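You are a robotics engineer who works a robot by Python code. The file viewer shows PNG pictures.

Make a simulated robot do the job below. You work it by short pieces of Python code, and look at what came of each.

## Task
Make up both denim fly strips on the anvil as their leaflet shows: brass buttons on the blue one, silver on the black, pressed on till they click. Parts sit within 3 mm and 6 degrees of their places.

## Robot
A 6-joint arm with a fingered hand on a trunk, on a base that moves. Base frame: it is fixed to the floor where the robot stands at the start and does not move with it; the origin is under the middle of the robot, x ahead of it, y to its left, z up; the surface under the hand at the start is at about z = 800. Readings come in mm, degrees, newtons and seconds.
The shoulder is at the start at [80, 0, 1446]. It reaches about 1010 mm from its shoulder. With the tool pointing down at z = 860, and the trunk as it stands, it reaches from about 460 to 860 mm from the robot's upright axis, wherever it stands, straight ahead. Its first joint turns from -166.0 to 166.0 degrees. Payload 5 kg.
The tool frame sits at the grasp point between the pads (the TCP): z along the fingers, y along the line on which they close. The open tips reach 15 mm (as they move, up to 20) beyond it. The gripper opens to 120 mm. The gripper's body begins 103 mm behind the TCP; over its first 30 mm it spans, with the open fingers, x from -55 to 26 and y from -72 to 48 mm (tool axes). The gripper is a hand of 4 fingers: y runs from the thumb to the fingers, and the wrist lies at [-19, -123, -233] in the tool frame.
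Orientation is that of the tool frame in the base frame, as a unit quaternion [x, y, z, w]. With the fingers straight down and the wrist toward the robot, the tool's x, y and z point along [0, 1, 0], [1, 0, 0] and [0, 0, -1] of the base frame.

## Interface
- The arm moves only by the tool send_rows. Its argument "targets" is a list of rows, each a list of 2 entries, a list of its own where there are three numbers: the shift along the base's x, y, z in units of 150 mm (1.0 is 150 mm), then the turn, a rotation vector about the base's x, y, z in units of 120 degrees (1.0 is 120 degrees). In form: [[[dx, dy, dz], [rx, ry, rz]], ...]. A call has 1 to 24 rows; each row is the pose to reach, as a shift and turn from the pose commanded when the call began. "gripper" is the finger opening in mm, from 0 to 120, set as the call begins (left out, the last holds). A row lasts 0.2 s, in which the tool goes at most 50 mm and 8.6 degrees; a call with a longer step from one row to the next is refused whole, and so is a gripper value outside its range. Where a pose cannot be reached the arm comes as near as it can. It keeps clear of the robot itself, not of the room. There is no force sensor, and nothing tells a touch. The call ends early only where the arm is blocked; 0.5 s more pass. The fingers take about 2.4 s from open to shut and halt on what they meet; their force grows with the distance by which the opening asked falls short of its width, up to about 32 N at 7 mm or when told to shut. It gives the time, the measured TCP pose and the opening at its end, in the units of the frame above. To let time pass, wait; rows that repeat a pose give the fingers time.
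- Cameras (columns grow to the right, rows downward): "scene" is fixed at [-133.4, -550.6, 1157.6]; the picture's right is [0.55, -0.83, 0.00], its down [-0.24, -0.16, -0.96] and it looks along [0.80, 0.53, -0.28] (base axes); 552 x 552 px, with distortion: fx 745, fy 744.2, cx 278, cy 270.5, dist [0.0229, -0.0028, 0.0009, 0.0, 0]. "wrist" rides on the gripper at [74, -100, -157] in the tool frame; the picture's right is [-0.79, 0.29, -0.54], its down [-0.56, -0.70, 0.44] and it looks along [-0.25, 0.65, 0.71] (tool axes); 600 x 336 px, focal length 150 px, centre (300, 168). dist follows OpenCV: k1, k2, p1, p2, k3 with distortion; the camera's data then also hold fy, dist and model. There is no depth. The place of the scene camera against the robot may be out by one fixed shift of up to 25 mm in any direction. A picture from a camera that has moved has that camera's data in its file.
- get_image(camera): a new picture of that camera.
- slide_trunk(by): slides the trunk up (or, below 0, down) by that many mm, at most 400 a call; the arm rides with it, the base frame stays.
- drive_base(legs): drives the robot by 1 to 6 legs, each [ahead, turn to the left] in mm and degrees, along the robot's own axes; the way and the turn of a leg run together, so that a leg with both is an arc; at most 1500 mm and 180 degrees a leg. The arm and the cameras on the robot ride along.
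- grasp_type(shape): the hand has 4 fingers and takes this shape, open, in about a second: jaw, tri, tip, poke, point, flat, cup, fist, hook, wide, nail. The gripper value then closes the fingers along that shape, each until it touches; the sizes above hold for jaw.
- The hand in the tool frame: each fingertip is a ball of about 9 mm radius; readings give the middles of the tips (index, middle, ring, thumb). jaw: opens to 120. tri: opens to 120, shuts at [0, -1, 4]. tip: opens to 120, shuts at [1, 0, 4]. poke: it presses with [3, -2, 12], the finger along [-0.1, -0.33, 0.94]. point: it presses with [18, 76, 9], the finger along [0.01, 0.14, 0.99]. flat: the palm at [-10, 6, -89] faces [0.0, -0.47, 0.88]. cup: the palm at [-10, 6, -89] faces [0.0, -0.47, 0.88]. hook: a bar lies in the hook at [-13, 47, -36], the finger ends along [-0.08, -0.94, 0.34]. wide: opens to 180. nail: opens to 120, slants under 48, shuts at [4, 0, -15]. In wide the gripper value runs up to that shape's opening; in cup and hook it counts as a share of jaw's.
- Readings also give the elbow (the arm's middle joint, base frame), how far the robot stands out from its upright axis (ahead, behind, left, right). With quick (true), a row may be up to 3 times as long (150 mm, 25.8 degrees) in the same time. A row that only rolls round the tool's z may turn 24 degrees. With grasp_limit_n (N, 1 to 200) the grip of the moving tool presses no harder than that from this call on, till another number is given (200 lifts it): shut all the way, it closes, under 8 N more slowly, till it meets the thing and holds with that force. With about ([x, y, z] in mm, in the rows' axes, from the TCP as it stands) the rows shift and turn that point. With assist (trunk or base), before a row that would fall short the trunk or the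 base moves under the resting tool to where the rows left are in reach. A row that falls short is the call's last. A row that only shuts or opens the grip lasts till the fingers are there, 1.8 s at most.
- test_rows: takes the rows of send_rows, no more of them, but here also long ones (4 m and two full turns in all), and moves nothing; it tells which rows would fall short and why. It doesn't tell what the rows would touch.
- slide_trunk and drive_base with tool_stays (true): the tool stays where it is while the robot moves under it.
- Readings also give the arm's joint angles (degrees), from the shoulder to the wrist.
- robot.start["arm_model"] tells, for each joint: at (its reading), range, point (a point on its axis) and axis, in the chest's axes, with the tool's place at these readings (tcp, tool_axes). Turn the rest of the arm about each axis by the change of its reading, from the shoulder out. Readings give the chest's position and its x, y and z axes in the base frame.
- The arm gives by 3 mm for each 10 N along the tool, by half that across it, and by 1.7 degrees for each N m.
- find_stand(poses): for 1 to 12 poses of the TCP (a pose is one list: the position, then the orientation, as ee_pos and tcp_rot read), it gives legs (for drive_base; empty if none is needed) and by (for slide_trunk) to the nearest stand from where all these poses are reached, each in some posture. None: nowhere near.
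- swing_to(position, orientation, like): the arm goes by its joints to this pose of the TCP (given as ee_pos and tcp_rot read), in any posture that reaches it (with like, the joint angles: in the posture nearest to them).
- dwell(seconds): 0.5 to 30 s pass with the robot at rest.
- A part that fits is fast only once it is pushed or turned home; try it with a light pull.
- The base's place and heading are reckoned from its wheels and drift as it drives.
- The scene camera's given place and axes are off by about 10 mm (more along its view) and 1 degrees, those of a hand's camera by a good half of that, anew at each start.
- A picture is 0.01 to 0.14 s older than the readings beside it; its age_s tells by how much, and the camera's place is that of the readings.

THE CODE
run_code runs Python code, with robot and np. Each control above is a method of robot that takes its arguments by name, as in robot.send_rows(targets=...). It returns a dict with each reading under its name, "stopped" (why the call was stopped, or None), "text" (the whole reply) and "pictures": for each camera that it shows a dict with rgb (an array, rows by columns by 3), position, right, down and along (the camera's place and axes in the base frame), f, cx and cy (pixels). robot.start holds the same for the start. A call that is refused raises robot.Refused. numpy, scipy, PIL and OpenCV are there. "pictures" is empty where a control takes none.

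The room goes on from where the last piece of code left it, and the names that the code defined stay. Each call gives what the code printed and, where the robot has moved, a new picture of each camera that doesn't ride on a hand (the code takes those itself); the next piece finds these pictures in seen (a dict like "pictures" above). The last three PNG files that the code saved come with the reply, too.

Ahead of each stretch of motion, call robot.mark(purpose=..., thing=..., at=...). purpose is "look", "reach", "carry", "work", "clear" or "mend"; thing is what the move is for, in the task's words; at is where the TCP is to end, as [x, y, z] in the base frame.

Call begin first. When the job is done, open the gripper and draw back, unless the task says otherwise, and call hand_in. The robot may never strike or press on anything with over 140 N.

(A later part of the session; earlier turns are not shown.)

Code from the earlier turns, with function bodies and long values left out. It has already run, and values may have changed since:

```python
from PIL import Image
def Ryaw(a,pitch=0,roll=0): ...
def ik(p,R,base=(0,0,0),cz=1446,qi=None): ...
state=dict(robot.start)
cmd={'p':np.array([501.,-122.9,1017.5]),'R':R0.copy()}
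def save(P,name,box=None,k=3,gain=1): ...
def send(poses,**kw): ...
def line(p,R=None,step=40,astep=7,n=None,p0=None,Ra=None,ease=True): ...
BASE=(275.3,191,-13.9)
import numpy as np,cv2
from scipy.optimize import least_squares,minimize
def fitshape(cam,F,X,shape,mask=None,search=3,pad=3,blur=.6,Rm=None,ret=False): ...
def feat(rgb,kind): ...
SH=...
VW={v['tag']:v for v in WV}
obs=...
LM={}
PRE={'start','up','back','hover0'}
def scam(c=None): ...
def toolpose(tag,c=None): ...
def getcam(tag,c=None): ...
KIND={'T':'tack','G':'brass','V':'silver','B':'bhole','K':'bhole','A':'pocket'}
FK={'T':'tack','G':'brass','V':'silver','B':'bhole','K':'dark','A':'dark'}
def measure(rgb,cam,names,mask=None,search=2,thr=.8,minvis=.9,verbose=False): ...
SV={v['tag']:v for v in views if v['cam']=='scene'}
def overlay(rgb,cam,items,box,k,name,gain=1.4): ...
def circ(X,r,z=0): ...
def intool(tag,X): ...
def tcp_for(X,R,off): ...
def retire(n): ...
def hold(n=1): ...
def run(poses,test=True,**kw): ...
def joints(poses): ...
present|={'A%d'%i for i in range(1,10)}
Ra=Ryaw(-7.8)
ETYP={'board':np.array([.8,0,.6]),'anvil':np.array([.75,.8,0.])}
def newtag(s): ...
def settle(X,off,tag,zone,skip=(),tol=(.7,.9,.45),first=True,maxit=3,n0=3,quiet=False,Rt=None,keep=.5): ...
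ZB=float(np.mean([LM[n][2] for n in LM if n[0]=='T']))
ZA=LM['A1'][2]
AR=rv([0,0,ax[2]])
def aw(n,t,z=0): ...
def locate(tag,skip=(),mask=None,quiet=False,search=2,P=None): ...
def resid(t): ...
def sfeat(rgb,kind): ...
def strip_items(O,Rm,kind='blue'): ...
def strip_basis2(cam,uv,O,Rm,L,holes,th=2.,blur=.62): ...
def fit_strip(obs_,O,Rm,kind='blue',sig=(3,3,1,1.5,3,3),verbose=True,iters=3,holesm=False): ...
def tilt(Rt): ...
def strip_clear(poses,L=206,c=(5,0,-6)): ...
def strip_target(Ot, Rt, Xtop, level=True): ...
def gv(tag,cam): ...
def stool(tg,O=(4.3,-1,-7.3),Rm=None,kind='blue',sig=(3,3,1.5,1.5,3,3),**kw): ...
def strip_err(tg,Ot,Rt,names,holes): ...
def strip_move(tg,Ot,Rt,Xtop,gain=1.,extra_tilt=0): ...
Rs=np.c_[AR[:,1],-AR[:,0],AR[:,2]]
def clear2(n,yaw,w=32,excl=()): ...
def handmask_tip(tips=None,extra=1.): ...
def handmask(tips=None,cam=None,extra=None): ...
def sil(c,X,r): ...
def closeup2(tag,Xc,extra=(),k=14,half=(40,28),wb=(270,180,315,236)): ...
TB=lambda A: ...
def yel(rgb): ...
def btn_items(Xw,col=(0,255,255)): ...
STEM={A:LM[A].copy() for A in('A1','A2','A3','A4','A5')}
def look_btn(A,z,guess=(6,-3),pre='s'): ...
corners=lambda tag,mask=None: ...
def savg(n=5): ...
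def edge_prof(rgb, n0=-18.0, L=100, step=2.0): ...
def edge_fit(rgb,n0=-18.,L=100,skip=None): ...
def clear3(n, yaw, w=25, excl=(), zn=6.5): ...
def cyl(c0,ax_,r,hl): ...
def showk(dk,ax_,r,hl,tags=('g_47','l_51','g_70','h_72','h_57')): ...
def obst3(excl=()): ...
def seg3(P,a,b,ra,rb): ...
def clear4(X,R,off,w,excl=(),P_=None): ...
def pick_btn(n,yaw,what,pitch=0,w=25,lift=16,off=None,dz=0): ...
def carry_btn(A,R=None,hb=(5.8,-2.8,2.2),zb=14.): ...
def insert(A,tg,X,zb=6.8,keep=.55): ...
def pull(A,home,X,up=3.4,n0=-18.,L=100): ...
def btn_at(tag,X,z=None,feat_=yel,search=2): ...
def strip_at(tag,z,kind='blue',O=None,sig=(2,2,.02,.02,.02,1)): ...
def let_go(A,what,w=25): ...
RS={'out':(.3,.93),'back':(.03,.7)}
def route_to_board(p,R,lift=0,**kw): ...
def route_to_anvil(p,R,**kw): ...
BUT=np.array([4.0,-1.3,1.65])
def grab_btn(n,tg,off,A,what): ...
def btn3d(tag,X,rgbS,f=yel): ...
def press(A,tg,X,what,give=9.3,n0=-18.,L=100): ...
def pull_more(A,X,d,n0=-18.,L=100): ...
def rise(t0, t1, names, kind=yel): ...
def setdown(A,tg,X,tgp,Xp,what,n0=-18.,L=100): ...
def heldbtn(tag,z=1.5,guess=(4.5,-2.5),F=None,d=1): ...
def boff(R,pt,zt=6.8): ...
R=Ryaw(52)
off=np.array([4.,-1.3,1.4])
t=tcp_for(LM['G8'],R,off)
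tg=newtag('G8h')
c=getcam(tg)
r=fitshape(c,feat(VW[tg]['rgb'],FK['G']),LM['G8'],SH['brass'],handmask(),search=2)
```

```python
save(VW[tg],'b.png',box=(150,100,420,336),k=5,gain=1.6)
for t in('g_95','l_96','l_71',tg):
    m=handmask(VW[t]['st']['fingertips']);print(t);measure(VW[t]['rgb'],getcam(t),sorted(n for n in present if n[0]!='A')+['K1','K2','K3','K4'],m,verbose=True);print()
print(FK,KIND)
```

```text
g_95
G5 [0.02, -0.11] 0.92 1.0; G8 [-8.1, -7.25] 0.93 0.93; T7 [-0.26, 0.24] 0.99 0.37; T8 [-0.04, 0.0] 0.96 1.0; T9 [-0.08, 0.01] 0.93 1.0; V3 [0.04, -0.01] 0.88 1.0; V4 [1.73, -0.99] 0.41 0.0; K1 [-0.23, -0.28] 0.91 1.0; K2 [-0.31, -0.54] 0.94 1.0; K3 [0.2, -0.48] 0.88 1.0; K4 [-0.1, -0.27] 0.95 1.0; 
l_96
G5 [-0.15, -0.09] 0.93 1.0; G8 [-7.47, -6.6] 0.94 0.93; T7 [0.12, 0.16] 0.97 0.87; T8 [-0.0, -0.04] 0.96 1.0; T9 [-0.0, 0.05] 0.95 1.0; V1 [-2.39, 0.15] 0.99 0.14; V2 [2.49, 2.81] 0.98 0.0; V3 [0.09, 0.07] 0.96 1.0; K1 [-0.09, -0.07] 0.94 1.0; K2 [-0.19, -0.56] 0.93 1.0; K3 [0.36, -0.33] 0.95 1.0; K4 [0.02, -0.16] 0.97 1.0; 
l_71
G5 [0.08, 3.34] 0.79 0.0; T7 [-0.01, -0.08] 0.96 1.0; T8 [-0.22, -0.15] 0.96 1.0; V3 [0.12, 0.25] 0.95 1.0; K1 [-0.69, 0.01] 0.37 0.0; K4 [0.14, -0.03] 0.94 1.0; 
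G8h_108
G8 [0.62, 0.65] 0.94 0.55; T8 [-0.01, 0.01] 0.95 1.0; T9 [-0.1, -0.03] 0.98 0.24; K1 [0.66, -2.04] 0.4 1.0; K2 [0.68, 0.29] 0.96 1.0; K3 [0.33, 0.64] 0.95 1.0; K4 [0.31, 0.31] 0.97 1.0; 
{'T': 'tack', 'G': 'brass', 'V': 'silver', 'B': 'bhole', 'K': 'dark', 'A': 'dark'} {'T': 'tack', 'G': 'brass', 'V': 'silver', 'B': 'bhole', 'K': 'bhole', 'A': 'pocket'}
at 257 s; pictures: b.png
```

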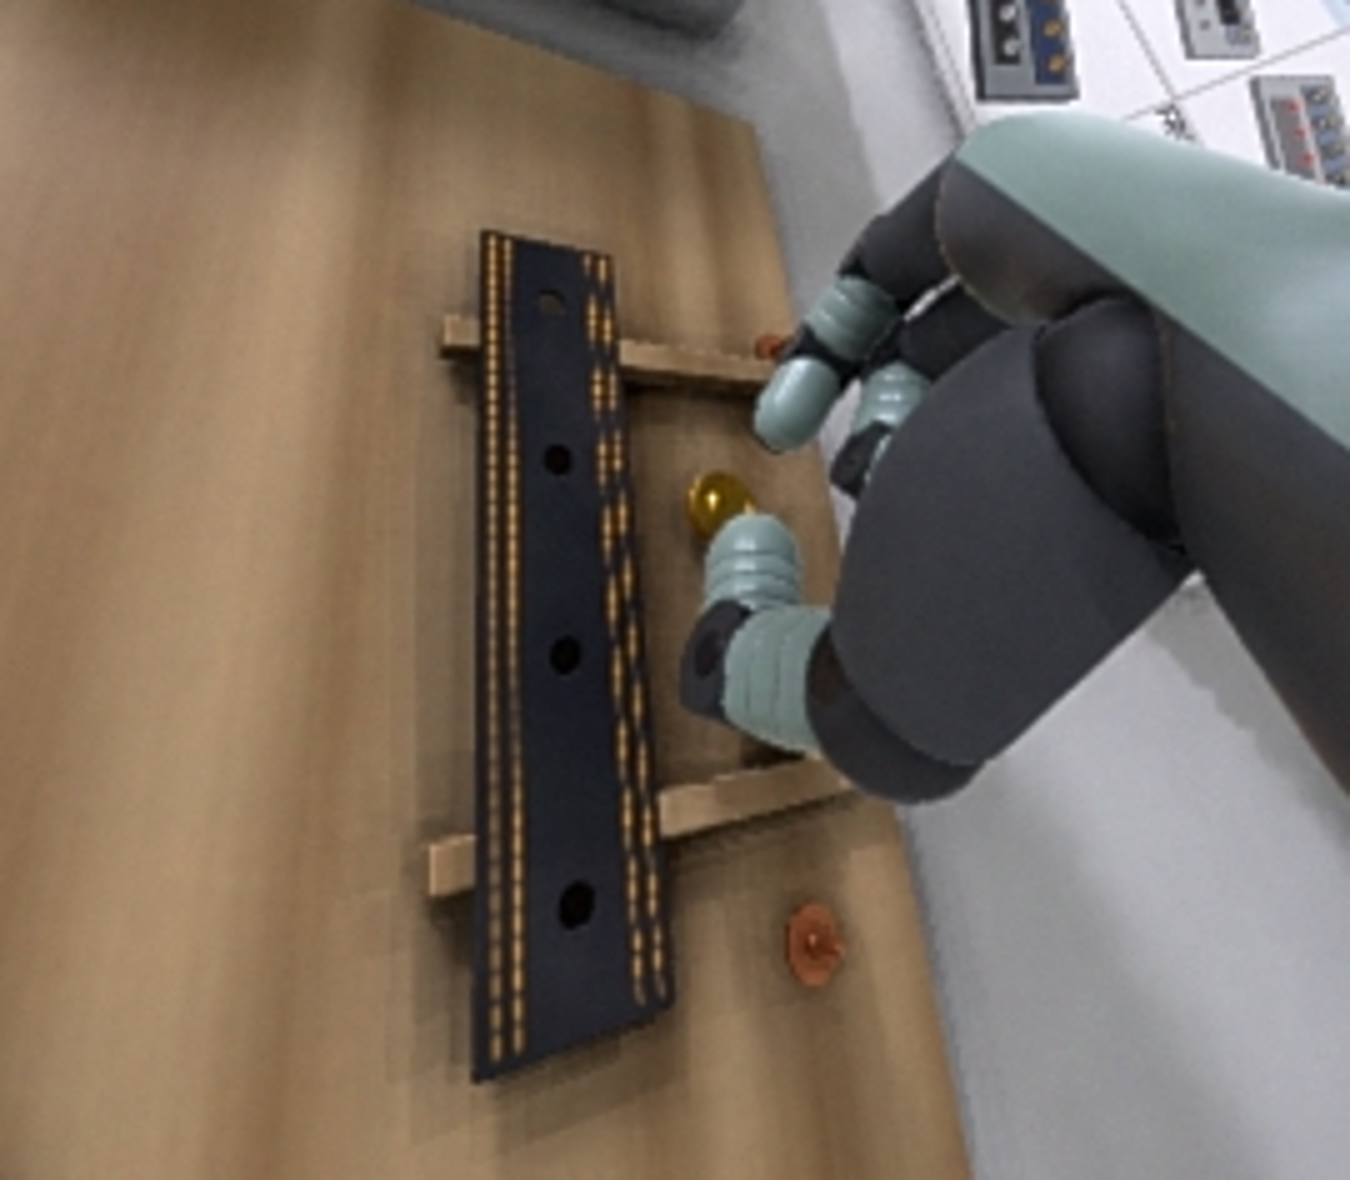

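```python
tags=[t for t in VW if t not in PRE and VW[t]['st']['ee_pos'][0]<700 and VW[t]['st']['time']>100 and len(obs.get(t,{}))>=3]
D=[]
for t in tags:
    o=measure(VW[t]['rgb'],getcam(t),['K1','K2','K3','K4'],handmask(VW[t]['st']['fingertips']),thr=.9,minvis=.98)
    D+=[(getcam(t),k,np.array(v[:2])) for k,v in o.items()]
Sx=savg(4);o=measure(Sx,scam(),['K1','K2','K3','K4'],thr=.8);D+=[(scam(),k,np.array(v[:2])) for k,v in o.items()]*3
m0=(LM['K1']+LM['K4'])/2;a0=np.arctan2(*(LM['K1']-LM['K4'])[1::-1])
Kp=lambda x:{k:m0+x[:3]+s*np.array([np.cos(a0+x[3]/63),np.sin(a0+x[3]/63),0]) for k,s in zip(('K1','K2','K3','K4'),(63,21,-21,-63))}
s=least_squares(lambda x:np.concatenate([c.proj(Kp(x)[k])-uv for c,k,uv in D]),np.zeros(4),loss='soft_l1',f_scale=.2)
print(len(D),s.x.round(2),np.sqrt((s.fun**2).mean()),Kp(s.x));LM.update(Kp(s.x));present|={'K2','K3','K4'}
locate(tg,P=VW[tg]);print(resid(tg),intool(tg,LM['G8']))
c=getcam(tg);r=fitshape(c,feat(VW[tg]['rgb'],FK['G']),LM['G8'],SH['brass'],handmask(),search=2);print('seen at',(R.T@(c.onz(r[0],ZB)-LM['G8'])).round(1),np.round(r[1:],2))
for t in('G4h_104','s_105','g_106'):
    locate(t,P=VW[t],skip=['G8'],quiet=True);print(t,list(obs[t]),intool(t,LM['G4']))
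```

```text
41 [ 0.  -0.   0.2 -0. ] 0.1619578639463051 {'K1': array([ 507.4, -149.7,  821. ]), 'K2': array([ 500.9, -191.2,  821. ]), 'K3': array([ 494.4, -232.7,  821. ]), 'K4': array([ 488. , -274.2,  821. ])}
G8h_108 n 4 rms 0.08 p [ 547.65 -209.83  824.09] err [ 0.2  -0.49  1.66] [-0.01 -0.03 -0.22] w 21.5 tips [4.0, 19.9, -15.1] [3.2, -21.2, -15.8]
{'K4': [-0.02, -0.16], 'K3': [-0.02, -0.03], 'K2': [-0.07, -0.0], 'T8': [0.08, 0.09]} [ 4.5 -1.1 14.1]
seen at [-0.9 -0.1  0. ] [0.9 0.6]
G4h_104 ['K4', 'K3', 'K2', 'V3', 'T9'] [ 6.2 -0.  14.1]
s_105 ['K4', 'K3', 'K2', 'V3', 'T9'] [ 3.5 -0.4  2.8]
g_106 ['K4', 'K3', 'K2', 'V3', 'T9'] [ 3.3 -0.4  2.8]
at 257 s; pictures: none, as the robot has not moved
```

```python
def grab_btn(n,tg,off,A,what,tz=.65):
    tg=settle(LM[n],off,tg,'board',tol=(1.3,2.2,tz),skip=[n])
    assert intool(tg,LM[n])[2]-off[2]<tz+.15
    send(hold(2),gripper=0,grasp_limit_n=4)
    tg=newtag('g');locate(tg,skip=[n]);hb=intool(tg,LM[n]);print('button in tool',hb.round(2).tolist())
    closeup2(tg,LM[n],[(circ(LM[n]+[0,0,9],10),(0,255,255))],wb=(275,170,320,0))
    assert 8<state['width']<15
    robot.mark(purpose='carry',thing=what,at=tcp_for(STEM[A]+[0,0,2],Ra,hb).tolist())
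    c=cmd['p'].copy();send([(c+[0,0,z],cmd['R']) for z in(5,13,21)]);retire(n)
    tg=newtag('l');locate(tg);p,R=toolpose(tg);Xh=p+R@hb
    closeup2(tg,Xh,[(circ(Xh+[0,0,9],10),(0,255,255))],wb=(275,170,320,0))
    return hb,tg
HB,tg=grab_btn('G8',tg,np.array([4.3,-1.3,1.3]),'A4','brass button')
```

```text
s_109 n 4 rms 0.07 p [ 546.99 -208.95  811.03] err [-0.94  0.59  0.68] [ 0.12  0.05 -0.45] w 21.5 tips [4.0, 19.9, -15.1] [3.2, -21.2, -15.8]
   off by [-0.92, -0.05, -0.3]
g_110 n 4 rms 0.08 p [ 547.14 -209.09  811.4 ] err [-0.8   0.46  1.05] [-0.02 -0.11 -0.47] w 12.7 tips [4.9, 13.5, -15.1] [2.9, -19.7, -16.9]
button in tool [3.59, -1.33, 1.36]
l_111 n 4 rms 0.06 p [ 548.22 -208.96  831.18] err [ 0.28  0.59 -0.17] [-0.07 -0.12 -0.47] w 12.2 tips [4.9, 13.5, -15.1] [3.3, -18.9, -16.0]
at 260 s; pictures: scene, c_g_110.png, c_l_111.png
```

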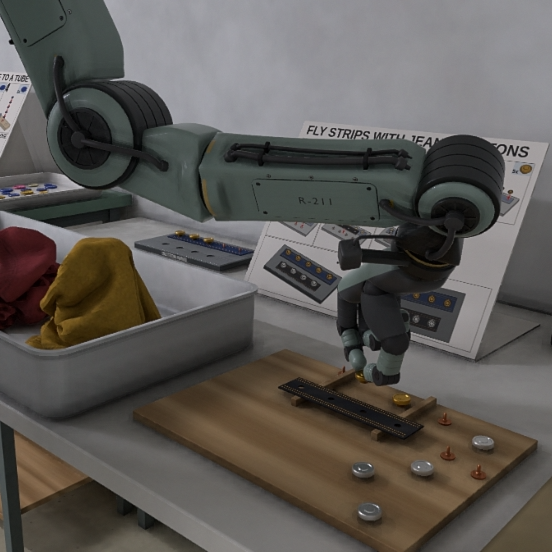

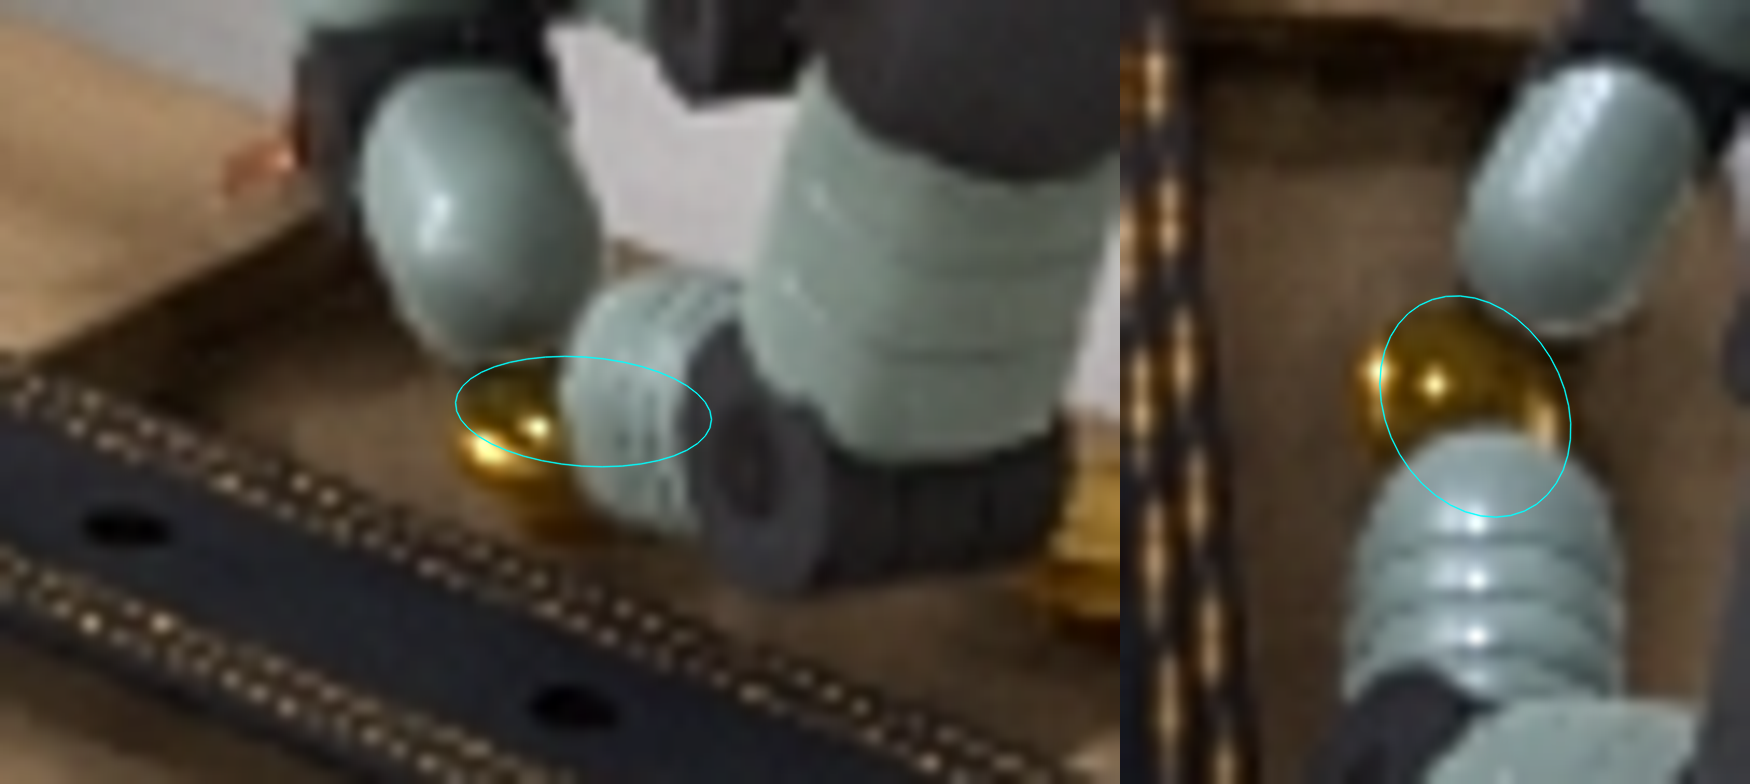

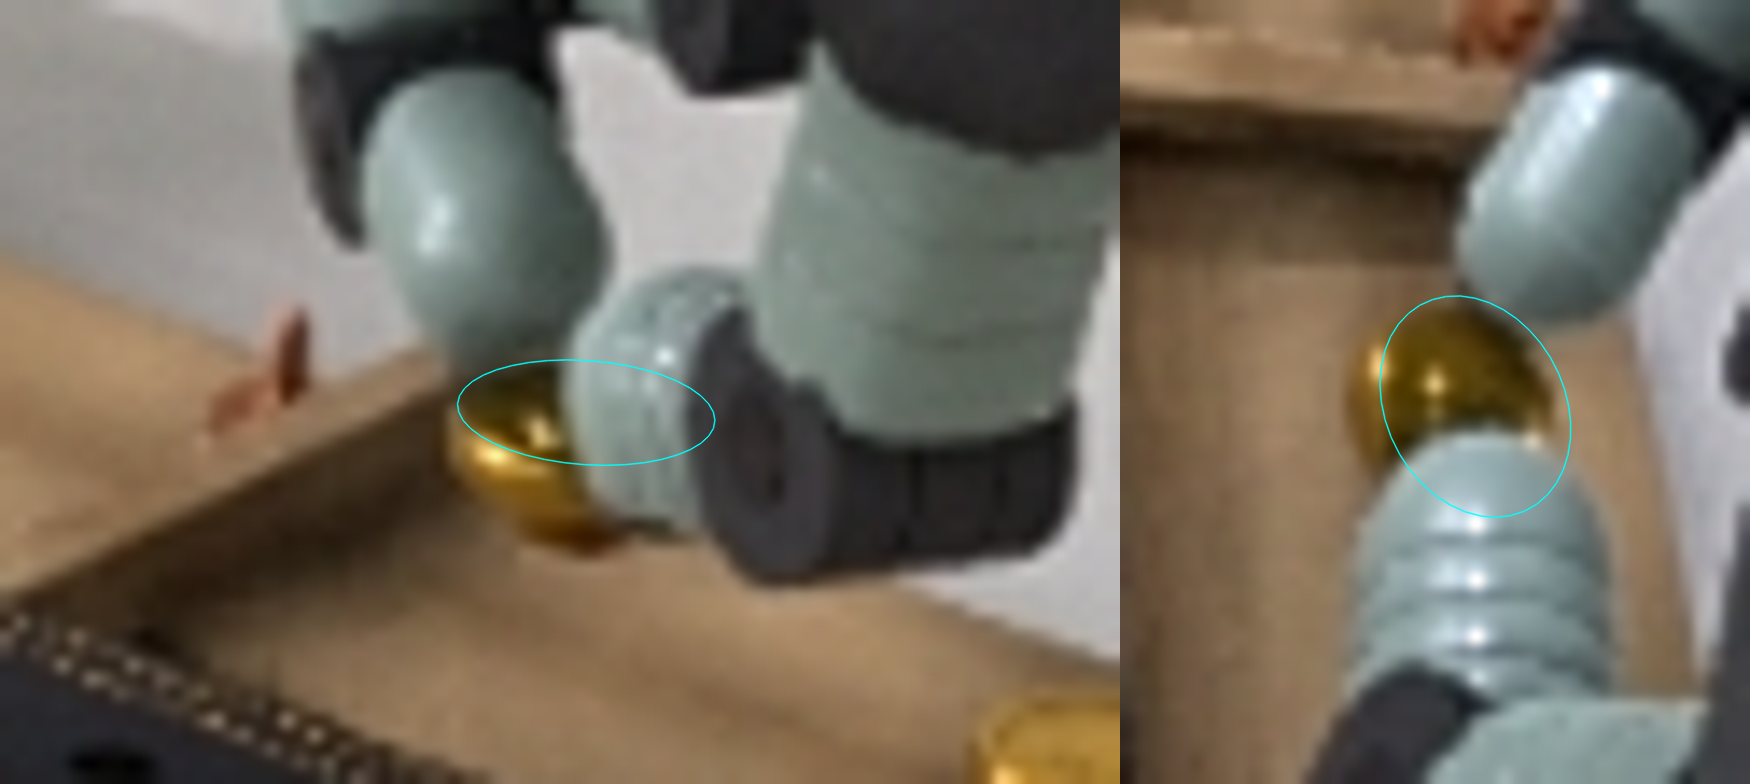

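```python
RS['back']=(-.05,.5);ETYP['anvil']=np.array([-.2,.7,1.8]);STEM['A4']=LM['A4']+AR@[.2,.3,0]
t=tcp_for(STEM['A4']+[0,0,14],Ra,(4.5,-2.6,1.6));J=joints(route_to_anvil(t,Ra));print(J[:,8].min(),J[:,4].min(),J[:,10].max());assert J[:,10].max()<.1
tg,X=carry_btn('A4',hb=(4.5,-2.6,1.6))
print(edge_fit(SV[tg]['rgb']))
```

```text
-111.52691779892929 -13.958988009649564 1.897273820009048e-11
h_112 n 4 rms 0.07 p [955.5  299.53 828.59] err [-0.66  0.69  0.  ] [ 0.06 -0.03 -0.05] w 10.9 tips [5.0, 13.9, -14.3] [3.0, -17.5, -15.4]
held [4.71, -3.53, 1.6] 0.91 0.63 vs stem [-1.38, 0.14, 12.21]
[-0.1  0.   0.2]
at 265 s; pictures: scene, c_h_112.png
```

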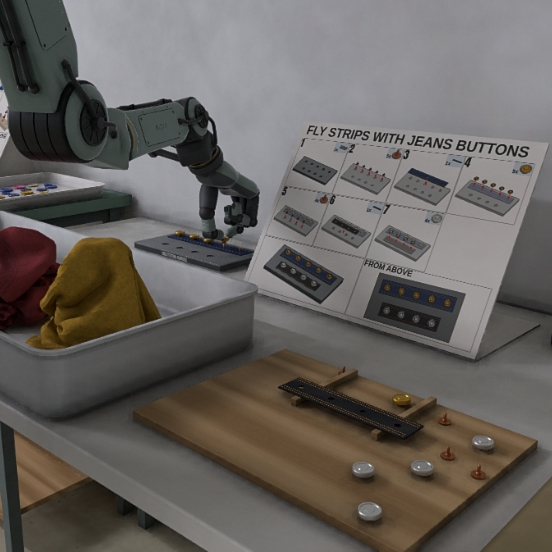

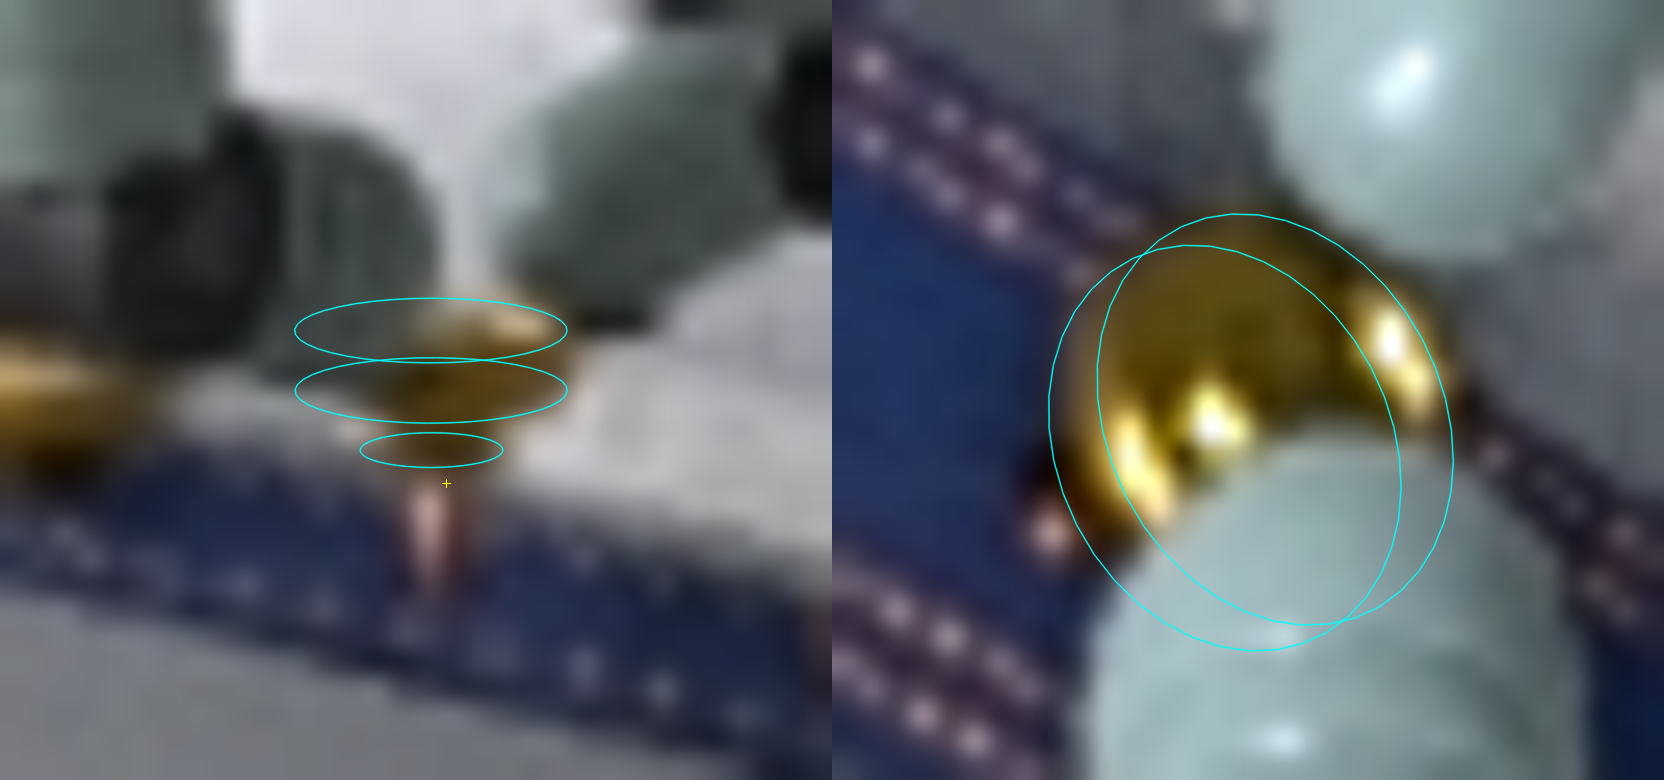

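```python
X=np.array([4.45,-2.85,1.8]);tg,X=insert('A4',tg,X)
```

```text
step [0.41, 0.15, -5.79]
s_113 n 4 rms 0.06 p [956.01 299.99 823.53] err [-0.56  1.    0.73] [ 0.09 -0.13 -0.01] w 10.9 tips [5.0, 13.9, -14.3] [3.0, -17.5, -15.4]
held [4.2, -2.55, 1.8] 0.92 0.65 vs stem [0.04, 0.15, 6.95]
at 266 s; pictures: scene, c_s_113.png
```

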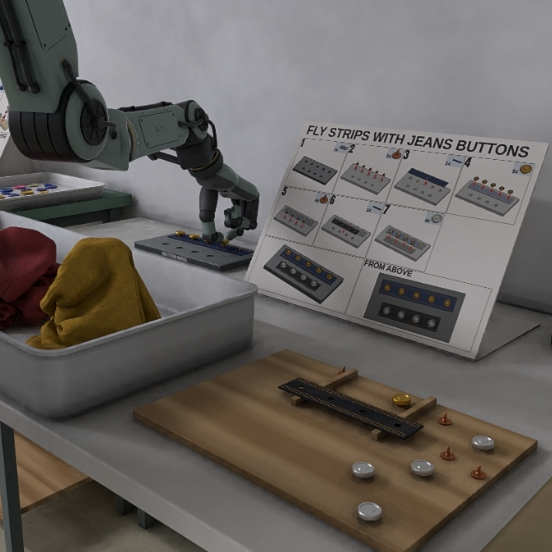

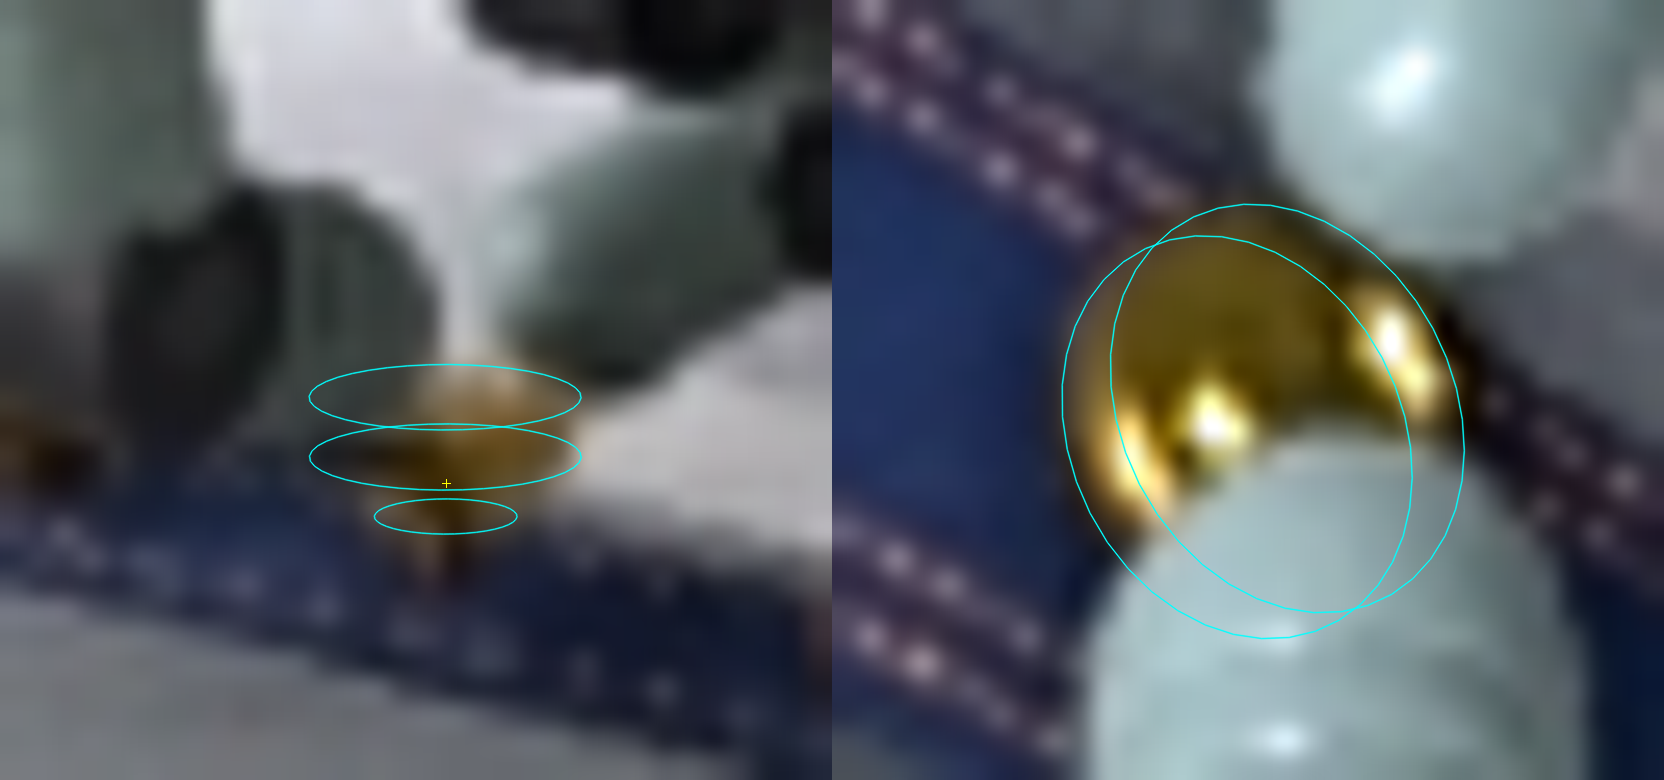

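```python
home,tgp,Xp=press('A4',tg,X,'brass button')
if toolpose(tgp)[0][2]-X[2]-ZA<2.0: tg,X=pull('A4',home+AR@[.6,0,0],X,up=2.1);rise(tgp,tg,('A2','A3'))
```

```text
p_114 n 4 rms 0.02 p [956.94 299.41 817.27] err [ 1.52 -0.17  9.62] [ 0.41 -0.57 -0.06] w 12.5 tips [5.1, 12.9, -14.5] [1.3, -18.8, -17.2]
held [4.25, -2.15, 1.0] 0.93 0.69 vs stem [1.46, -0.23, 1.5]
force about 30 N edge [-0.2  0.1  0.3]
q_115 n 4 rms 0.06 p [956.22 299.34 821.6 ] err [-0.9   0.55  1.56] [ 0.07 -0.09 -0.  ] w 9.9 tips [5.8, 13.1, -14.3] [3.0, -17.7, -16.1]
held [4.4, -2.42, 1.8] 0.92 0.63 vs stem [0.47, -0.25, 5.03]
edge [0.9 0.8 0.7]
A2 apparent shift [0.57, 0.27]; A3 apparent shift [1.35, -0.02];
at 268 s; pictures: scene, c_p_114.png, c_q_115.png
```

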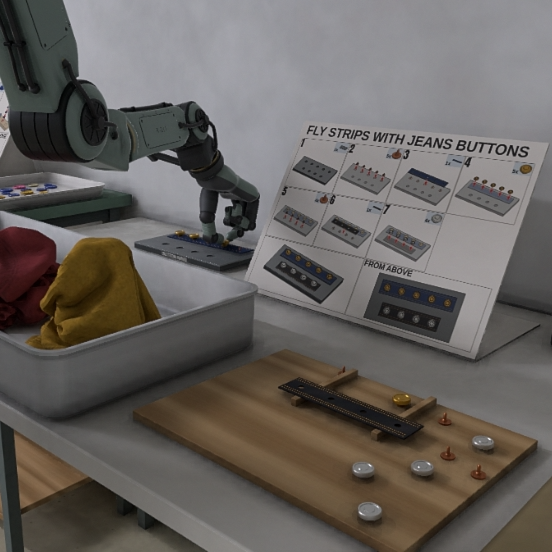

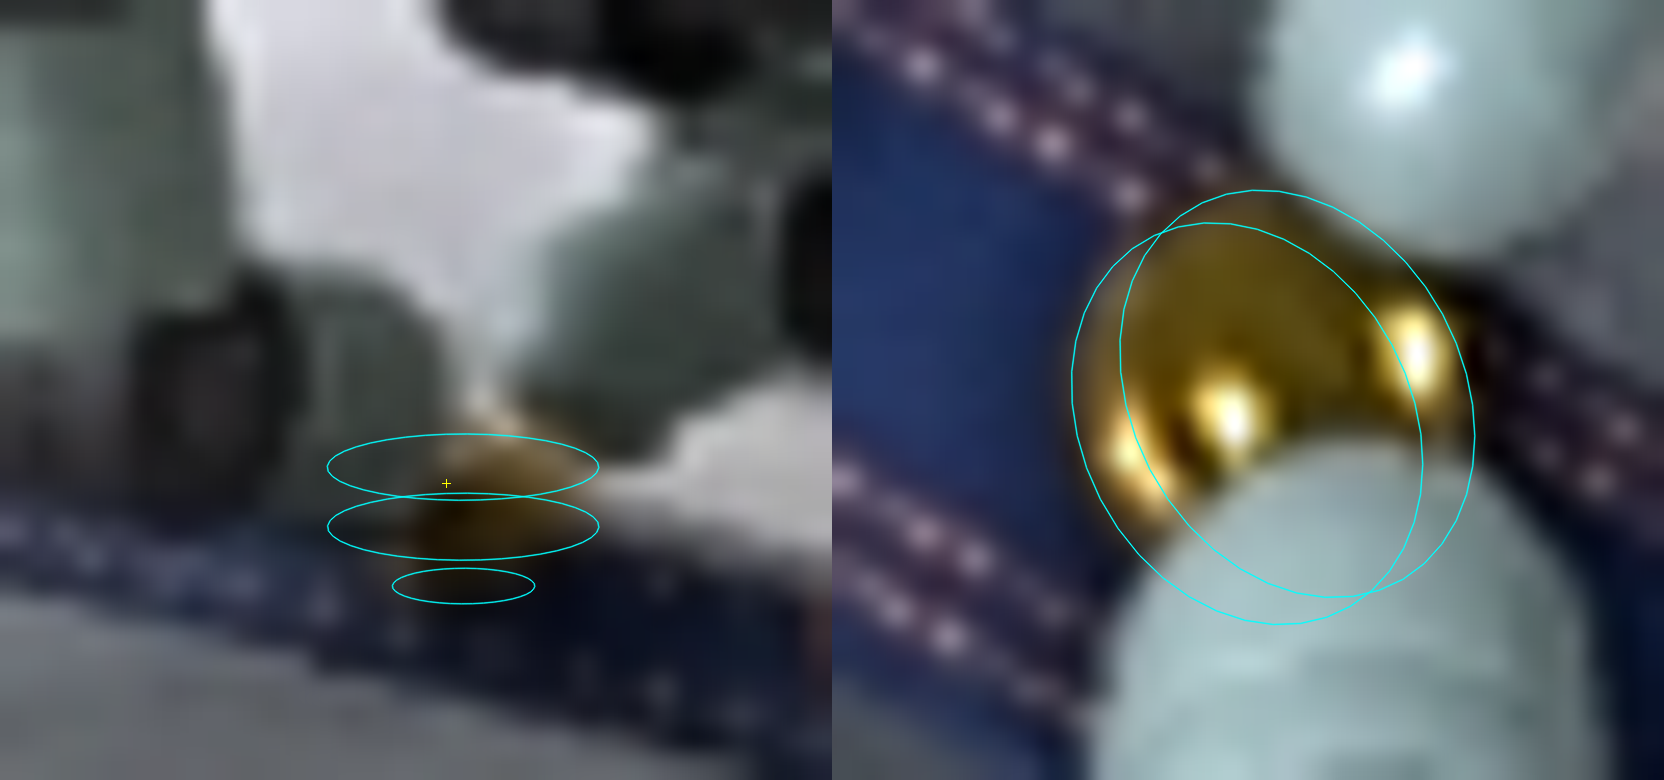

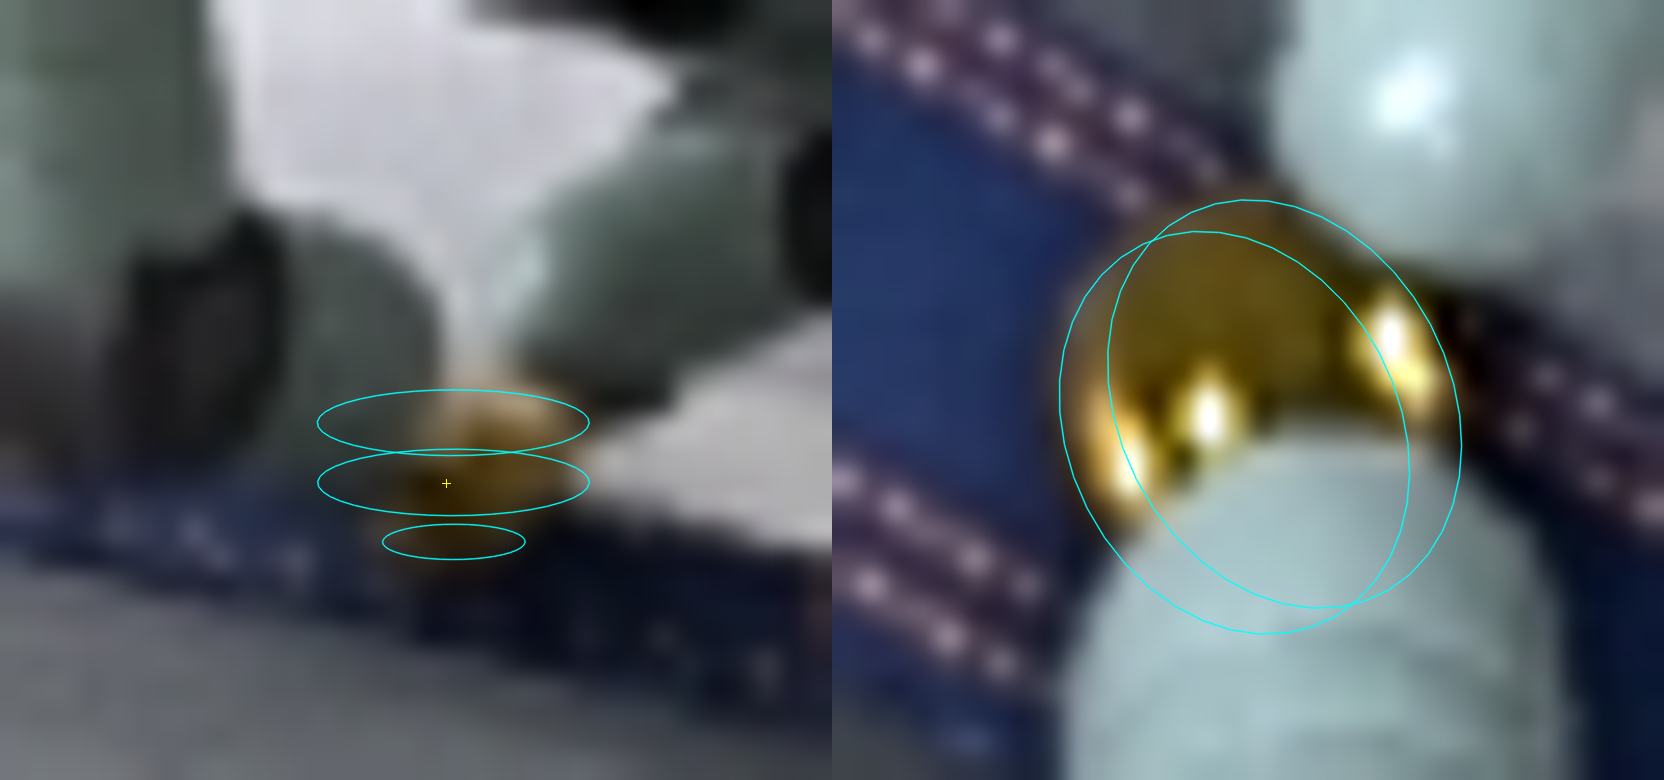

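```python
Xp,_,_=heldbtn(tgp,.4,Xp[:2])
tg,X=setdown('A4',tg,X,tgp,Xp,'brass button');rise(tgp,tg,('A1','A2','A3'))
```

```text
d_116 n 4 rms 0.06 p [957.04 299.55 818.91] err [-0.31  0.51  1.7 ] [ 0.08 -0.03 -0.04] w 9.8 tips [5.8, 13.1, -14.3] [3.0, -17.7, -16.1]
held [4.27, -2.4, 1.8] 0.92 0.63 vs stem [1.28, -0.07, 2.34]
edge [-0.1  0.3  0.7]
A1 apparent shift [-0.05, -0.14]; A2 apparent shift [0.22, 0.07]; A3 apparent shift [0.69, 0.05];
at 269 s; pictures: scene, c_d_116.png
```

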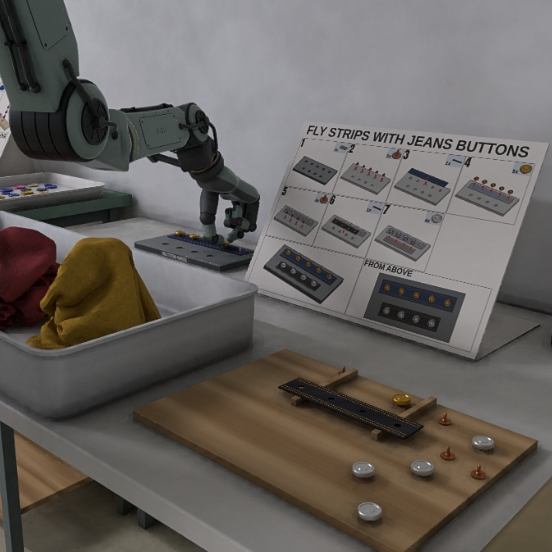

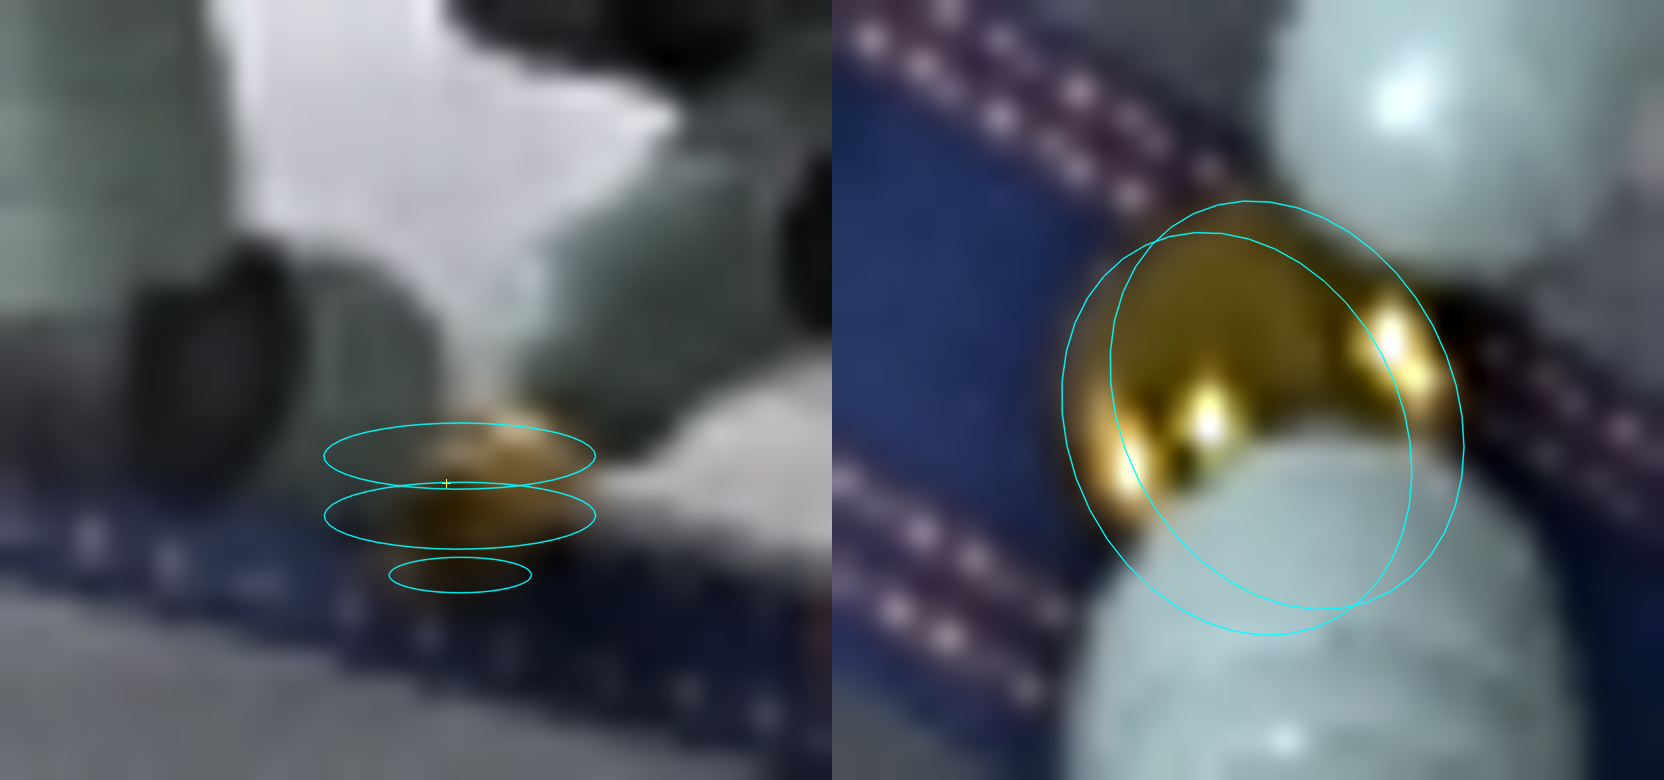

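```python
tg=let_go('A4','brass button');print(edge_fit(SV[tg]['rgb']));rise(tgp,tg,('A1','A2','A3'))
u,v=scam().proj(LM['A3']).astype(int)
ims=[overlay(SV[t]['rgb'],scam(),strip_items(aw(0,0,2),Rs)[:1]+[(LM[A]+[0,0,9.5],(255,255,0)) for A in('A5',)],(u-50,v-24,u+50,v+16),16,None,1.8) for t in(tgp,tg)]
Image.fromarray(np.vstack(ims)).save('a.png')
```

```text
[-0.1  0.2  0.5]
A1 apparent shift [0.04, -0.1]; A2 apparent shift [0.31, 0.0]; A3 apparent shift [0.67, -0.05];
at 270 s; pictures: scene, a.png
```

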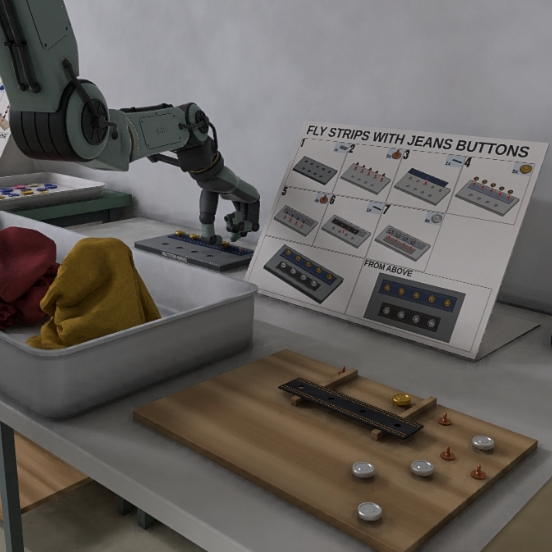

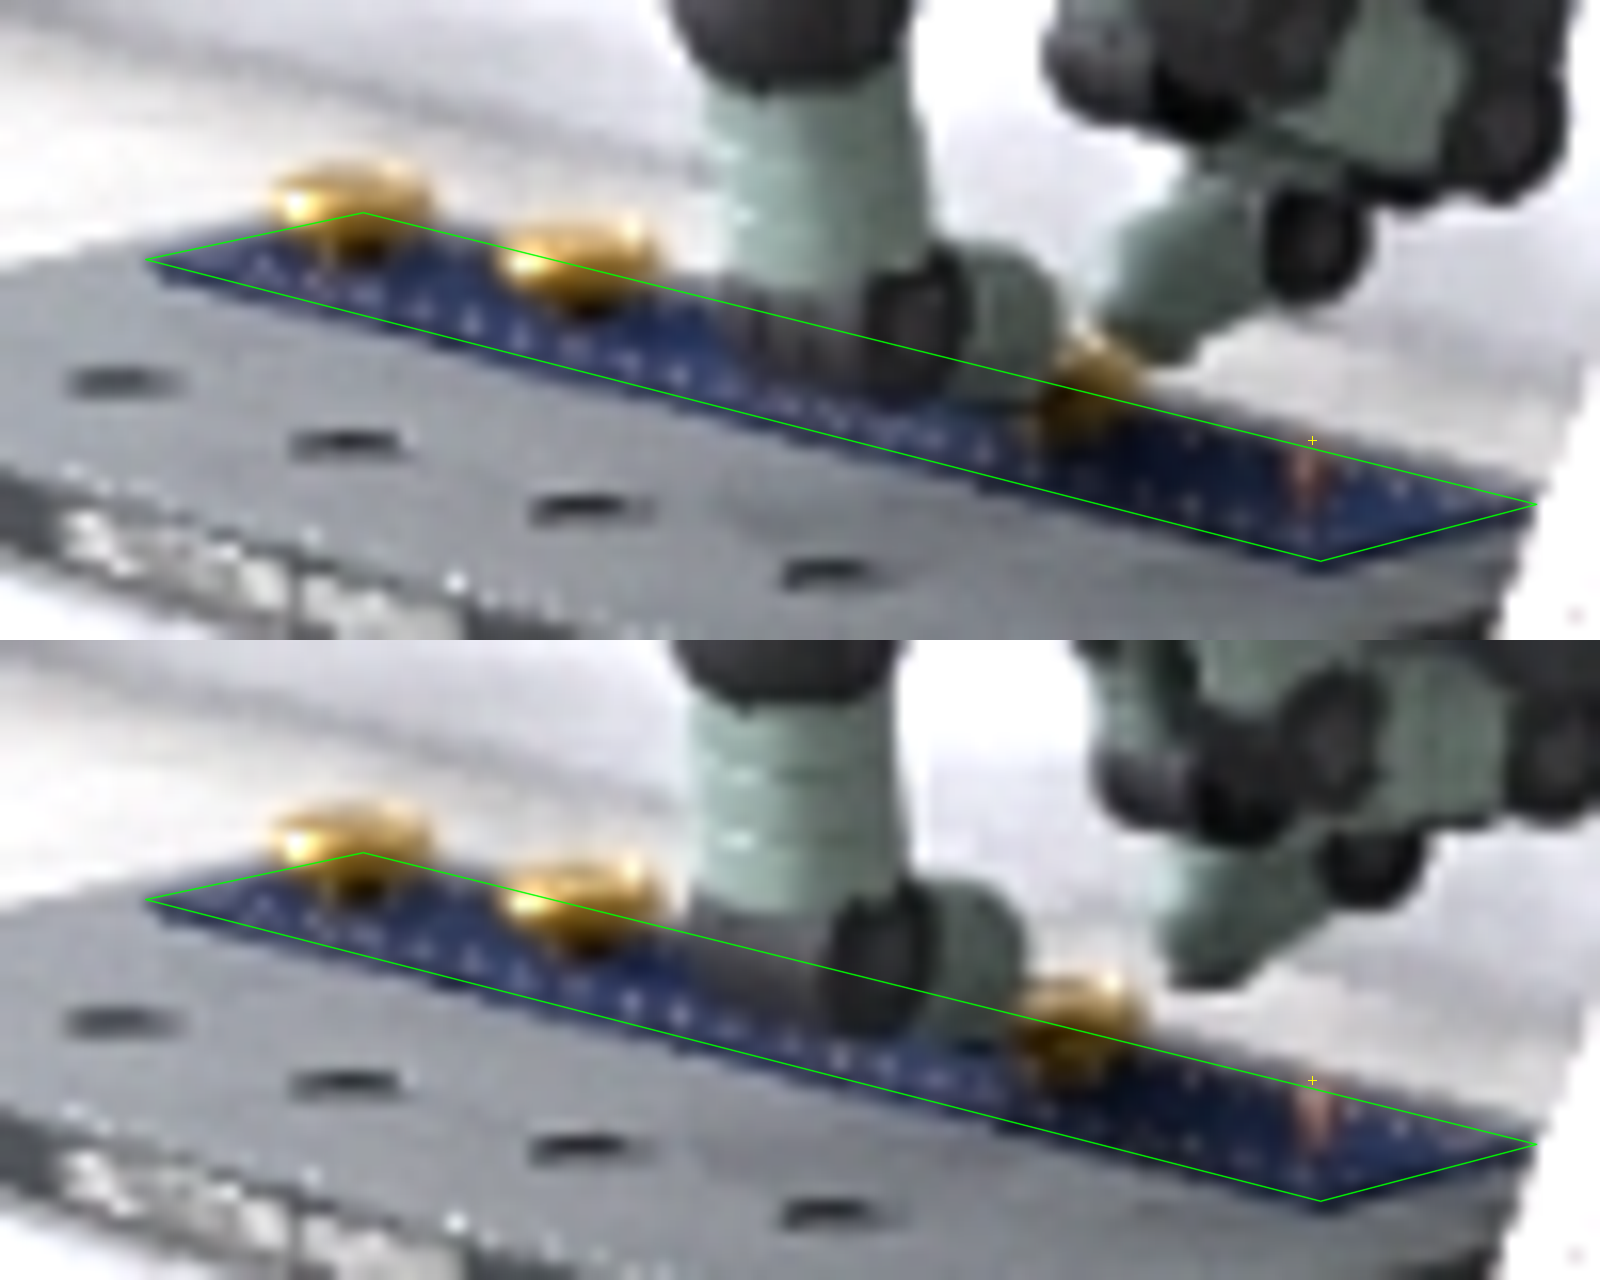

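```python
for t in('u_62','h_97','h_112',tg):
    O,Rm=strip_at(t,2.);print(t,((O-LM['A3'])@AR).round(2).tolist(),'yaw',round(np.degrees(np.arcsin(-Rm[:,0]@AR[:,0])),2))
for A in('A1','A2','A3'): print(A,((btn_at(tg,LM[A]+[0,0,2])[0]-LM[A])@AR).round(2).tolist())
P_=obst3({'G5'})
for pt in(1,2,3): print(pt,[(y,*clear4(LM['G5'],Ryaw(y,pt),boff(Ryaw(y,pt),pt,6.6),20,P_=P_)) for y in(-38,-30,-20,0,10,15,20)])
```

```text
u_62 [-0.24, 0.73, 1.99] yaw -0.41
h_97 [0.76, 0.43, 1.99] yaw 0.12
h_112 [1.04, 1.01, 1.98] yaw 0.07
o_117 [1.27, 1.07, 1.97] yaw 0.13
A1 [0.66, 0.26, 2.0]
A2 [1.61, 0.64, 2.0]
A3 [1.22, 0.23, 2.0]
1 [(-38, 0.5, 'thumb', 'black'), (-30, 0.1, 'thumb', 'black'), (-20, -0.1, 'thumb', 'black'), (0, 0.1, 'thumb', 'black'), (10, 0.5, 'thumb', 'black'), (15, 0.8, 'thumb', 'black'), (20, 0.9, 'thumb', 'railR')]
2 [(-38, 0.2, 'index', 'railR'), (-30, 0.7, 'thumb', 'black'), (-20, 0.4, 'thumb', 'black'), (0, 0.6, 'thumb', 'black'), (10, 1.1, 'thumb', 'black'), (15, 1.4, 'thumb', 'black'), (20, 1.3, 'thumb', 'railR')]
3 [(-38, -0.5, 'index', 'railR'), (-30, 1.2, 'thumb', 'black'), (-20, 1.0, 'thumb', 'black'), (0, 1.1, 'thumb', 'black'), (10, 1.7, 'thumb', 'black'), (15, 2.1, 'thumb', 'black'), (20, 1.7, 'thumb', 'railR')]
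at 270 s; pictures: none, as the robot has not moved
```

```python
RS['out']=(.3,.93);RS['back']=(.03,.7)
tg,off=pick_btn('G5',15,'brass button',pitch=2,w=20,off=np.array([4.1,-1.6,1.1]));print(off)
HB,tg=grab_btn('G5',tg,off,'A5','brass button',tz=.6)
```

```text
G5 scene offset px [0.15, -0.04]
20 rows
G5h_118 n 6 rms 0.20 p [ 555.06 -254.04  824.05] err [ 2.21 -0.75 -0.  ] [-0.04 -0.12 -0.02] w 20.2 tips [4.4, 19.4, -14.8] [2.9, -20.1, -16.8]
G5 in tool [ 5.4 -2.9 14.1] ['K4', 'T7', 'K3', 'K2', 'V3', 'T9']
seen at [ 0.4 -0.7  0. ] [0.9 0.5]
[ 4.1 -1.4  1.1]
s_119 n 6 rms 0.23 p [ 551.85 -254.75  810.93] err [-0.24 -1.59  0.02] [-0.02 -0.05 -0.04] w 20.2 tips [4.4, 19.4, -14.8] [2.9, -20.1, -16.8]
   off by [1.16, 1.34, -0.17]
g_120 n 6 rms 0.24 p [ 551.88 -254.72  810.86] err [-0.21 -1.56 -0.06] [-0.13 -0.07 -0.02] w 13.0 tips [5.0, 14.1, -15.7] [3.1, -18.3, -15.9]
button in tool [5.24, -0.06, 0.84]
l_121 n 6 rms 0.23 p [ 551.56 -253.18  830.86] err [-0.53 -0.02 -1.05] [-0.07 -0.06  0.  ] w 12.9 tips [5.0, 14.1, -15.7] [3.1, -18.3, -15.9]
at 278 s; pictures: scene, c_g_120.png, c_l_121.png
```

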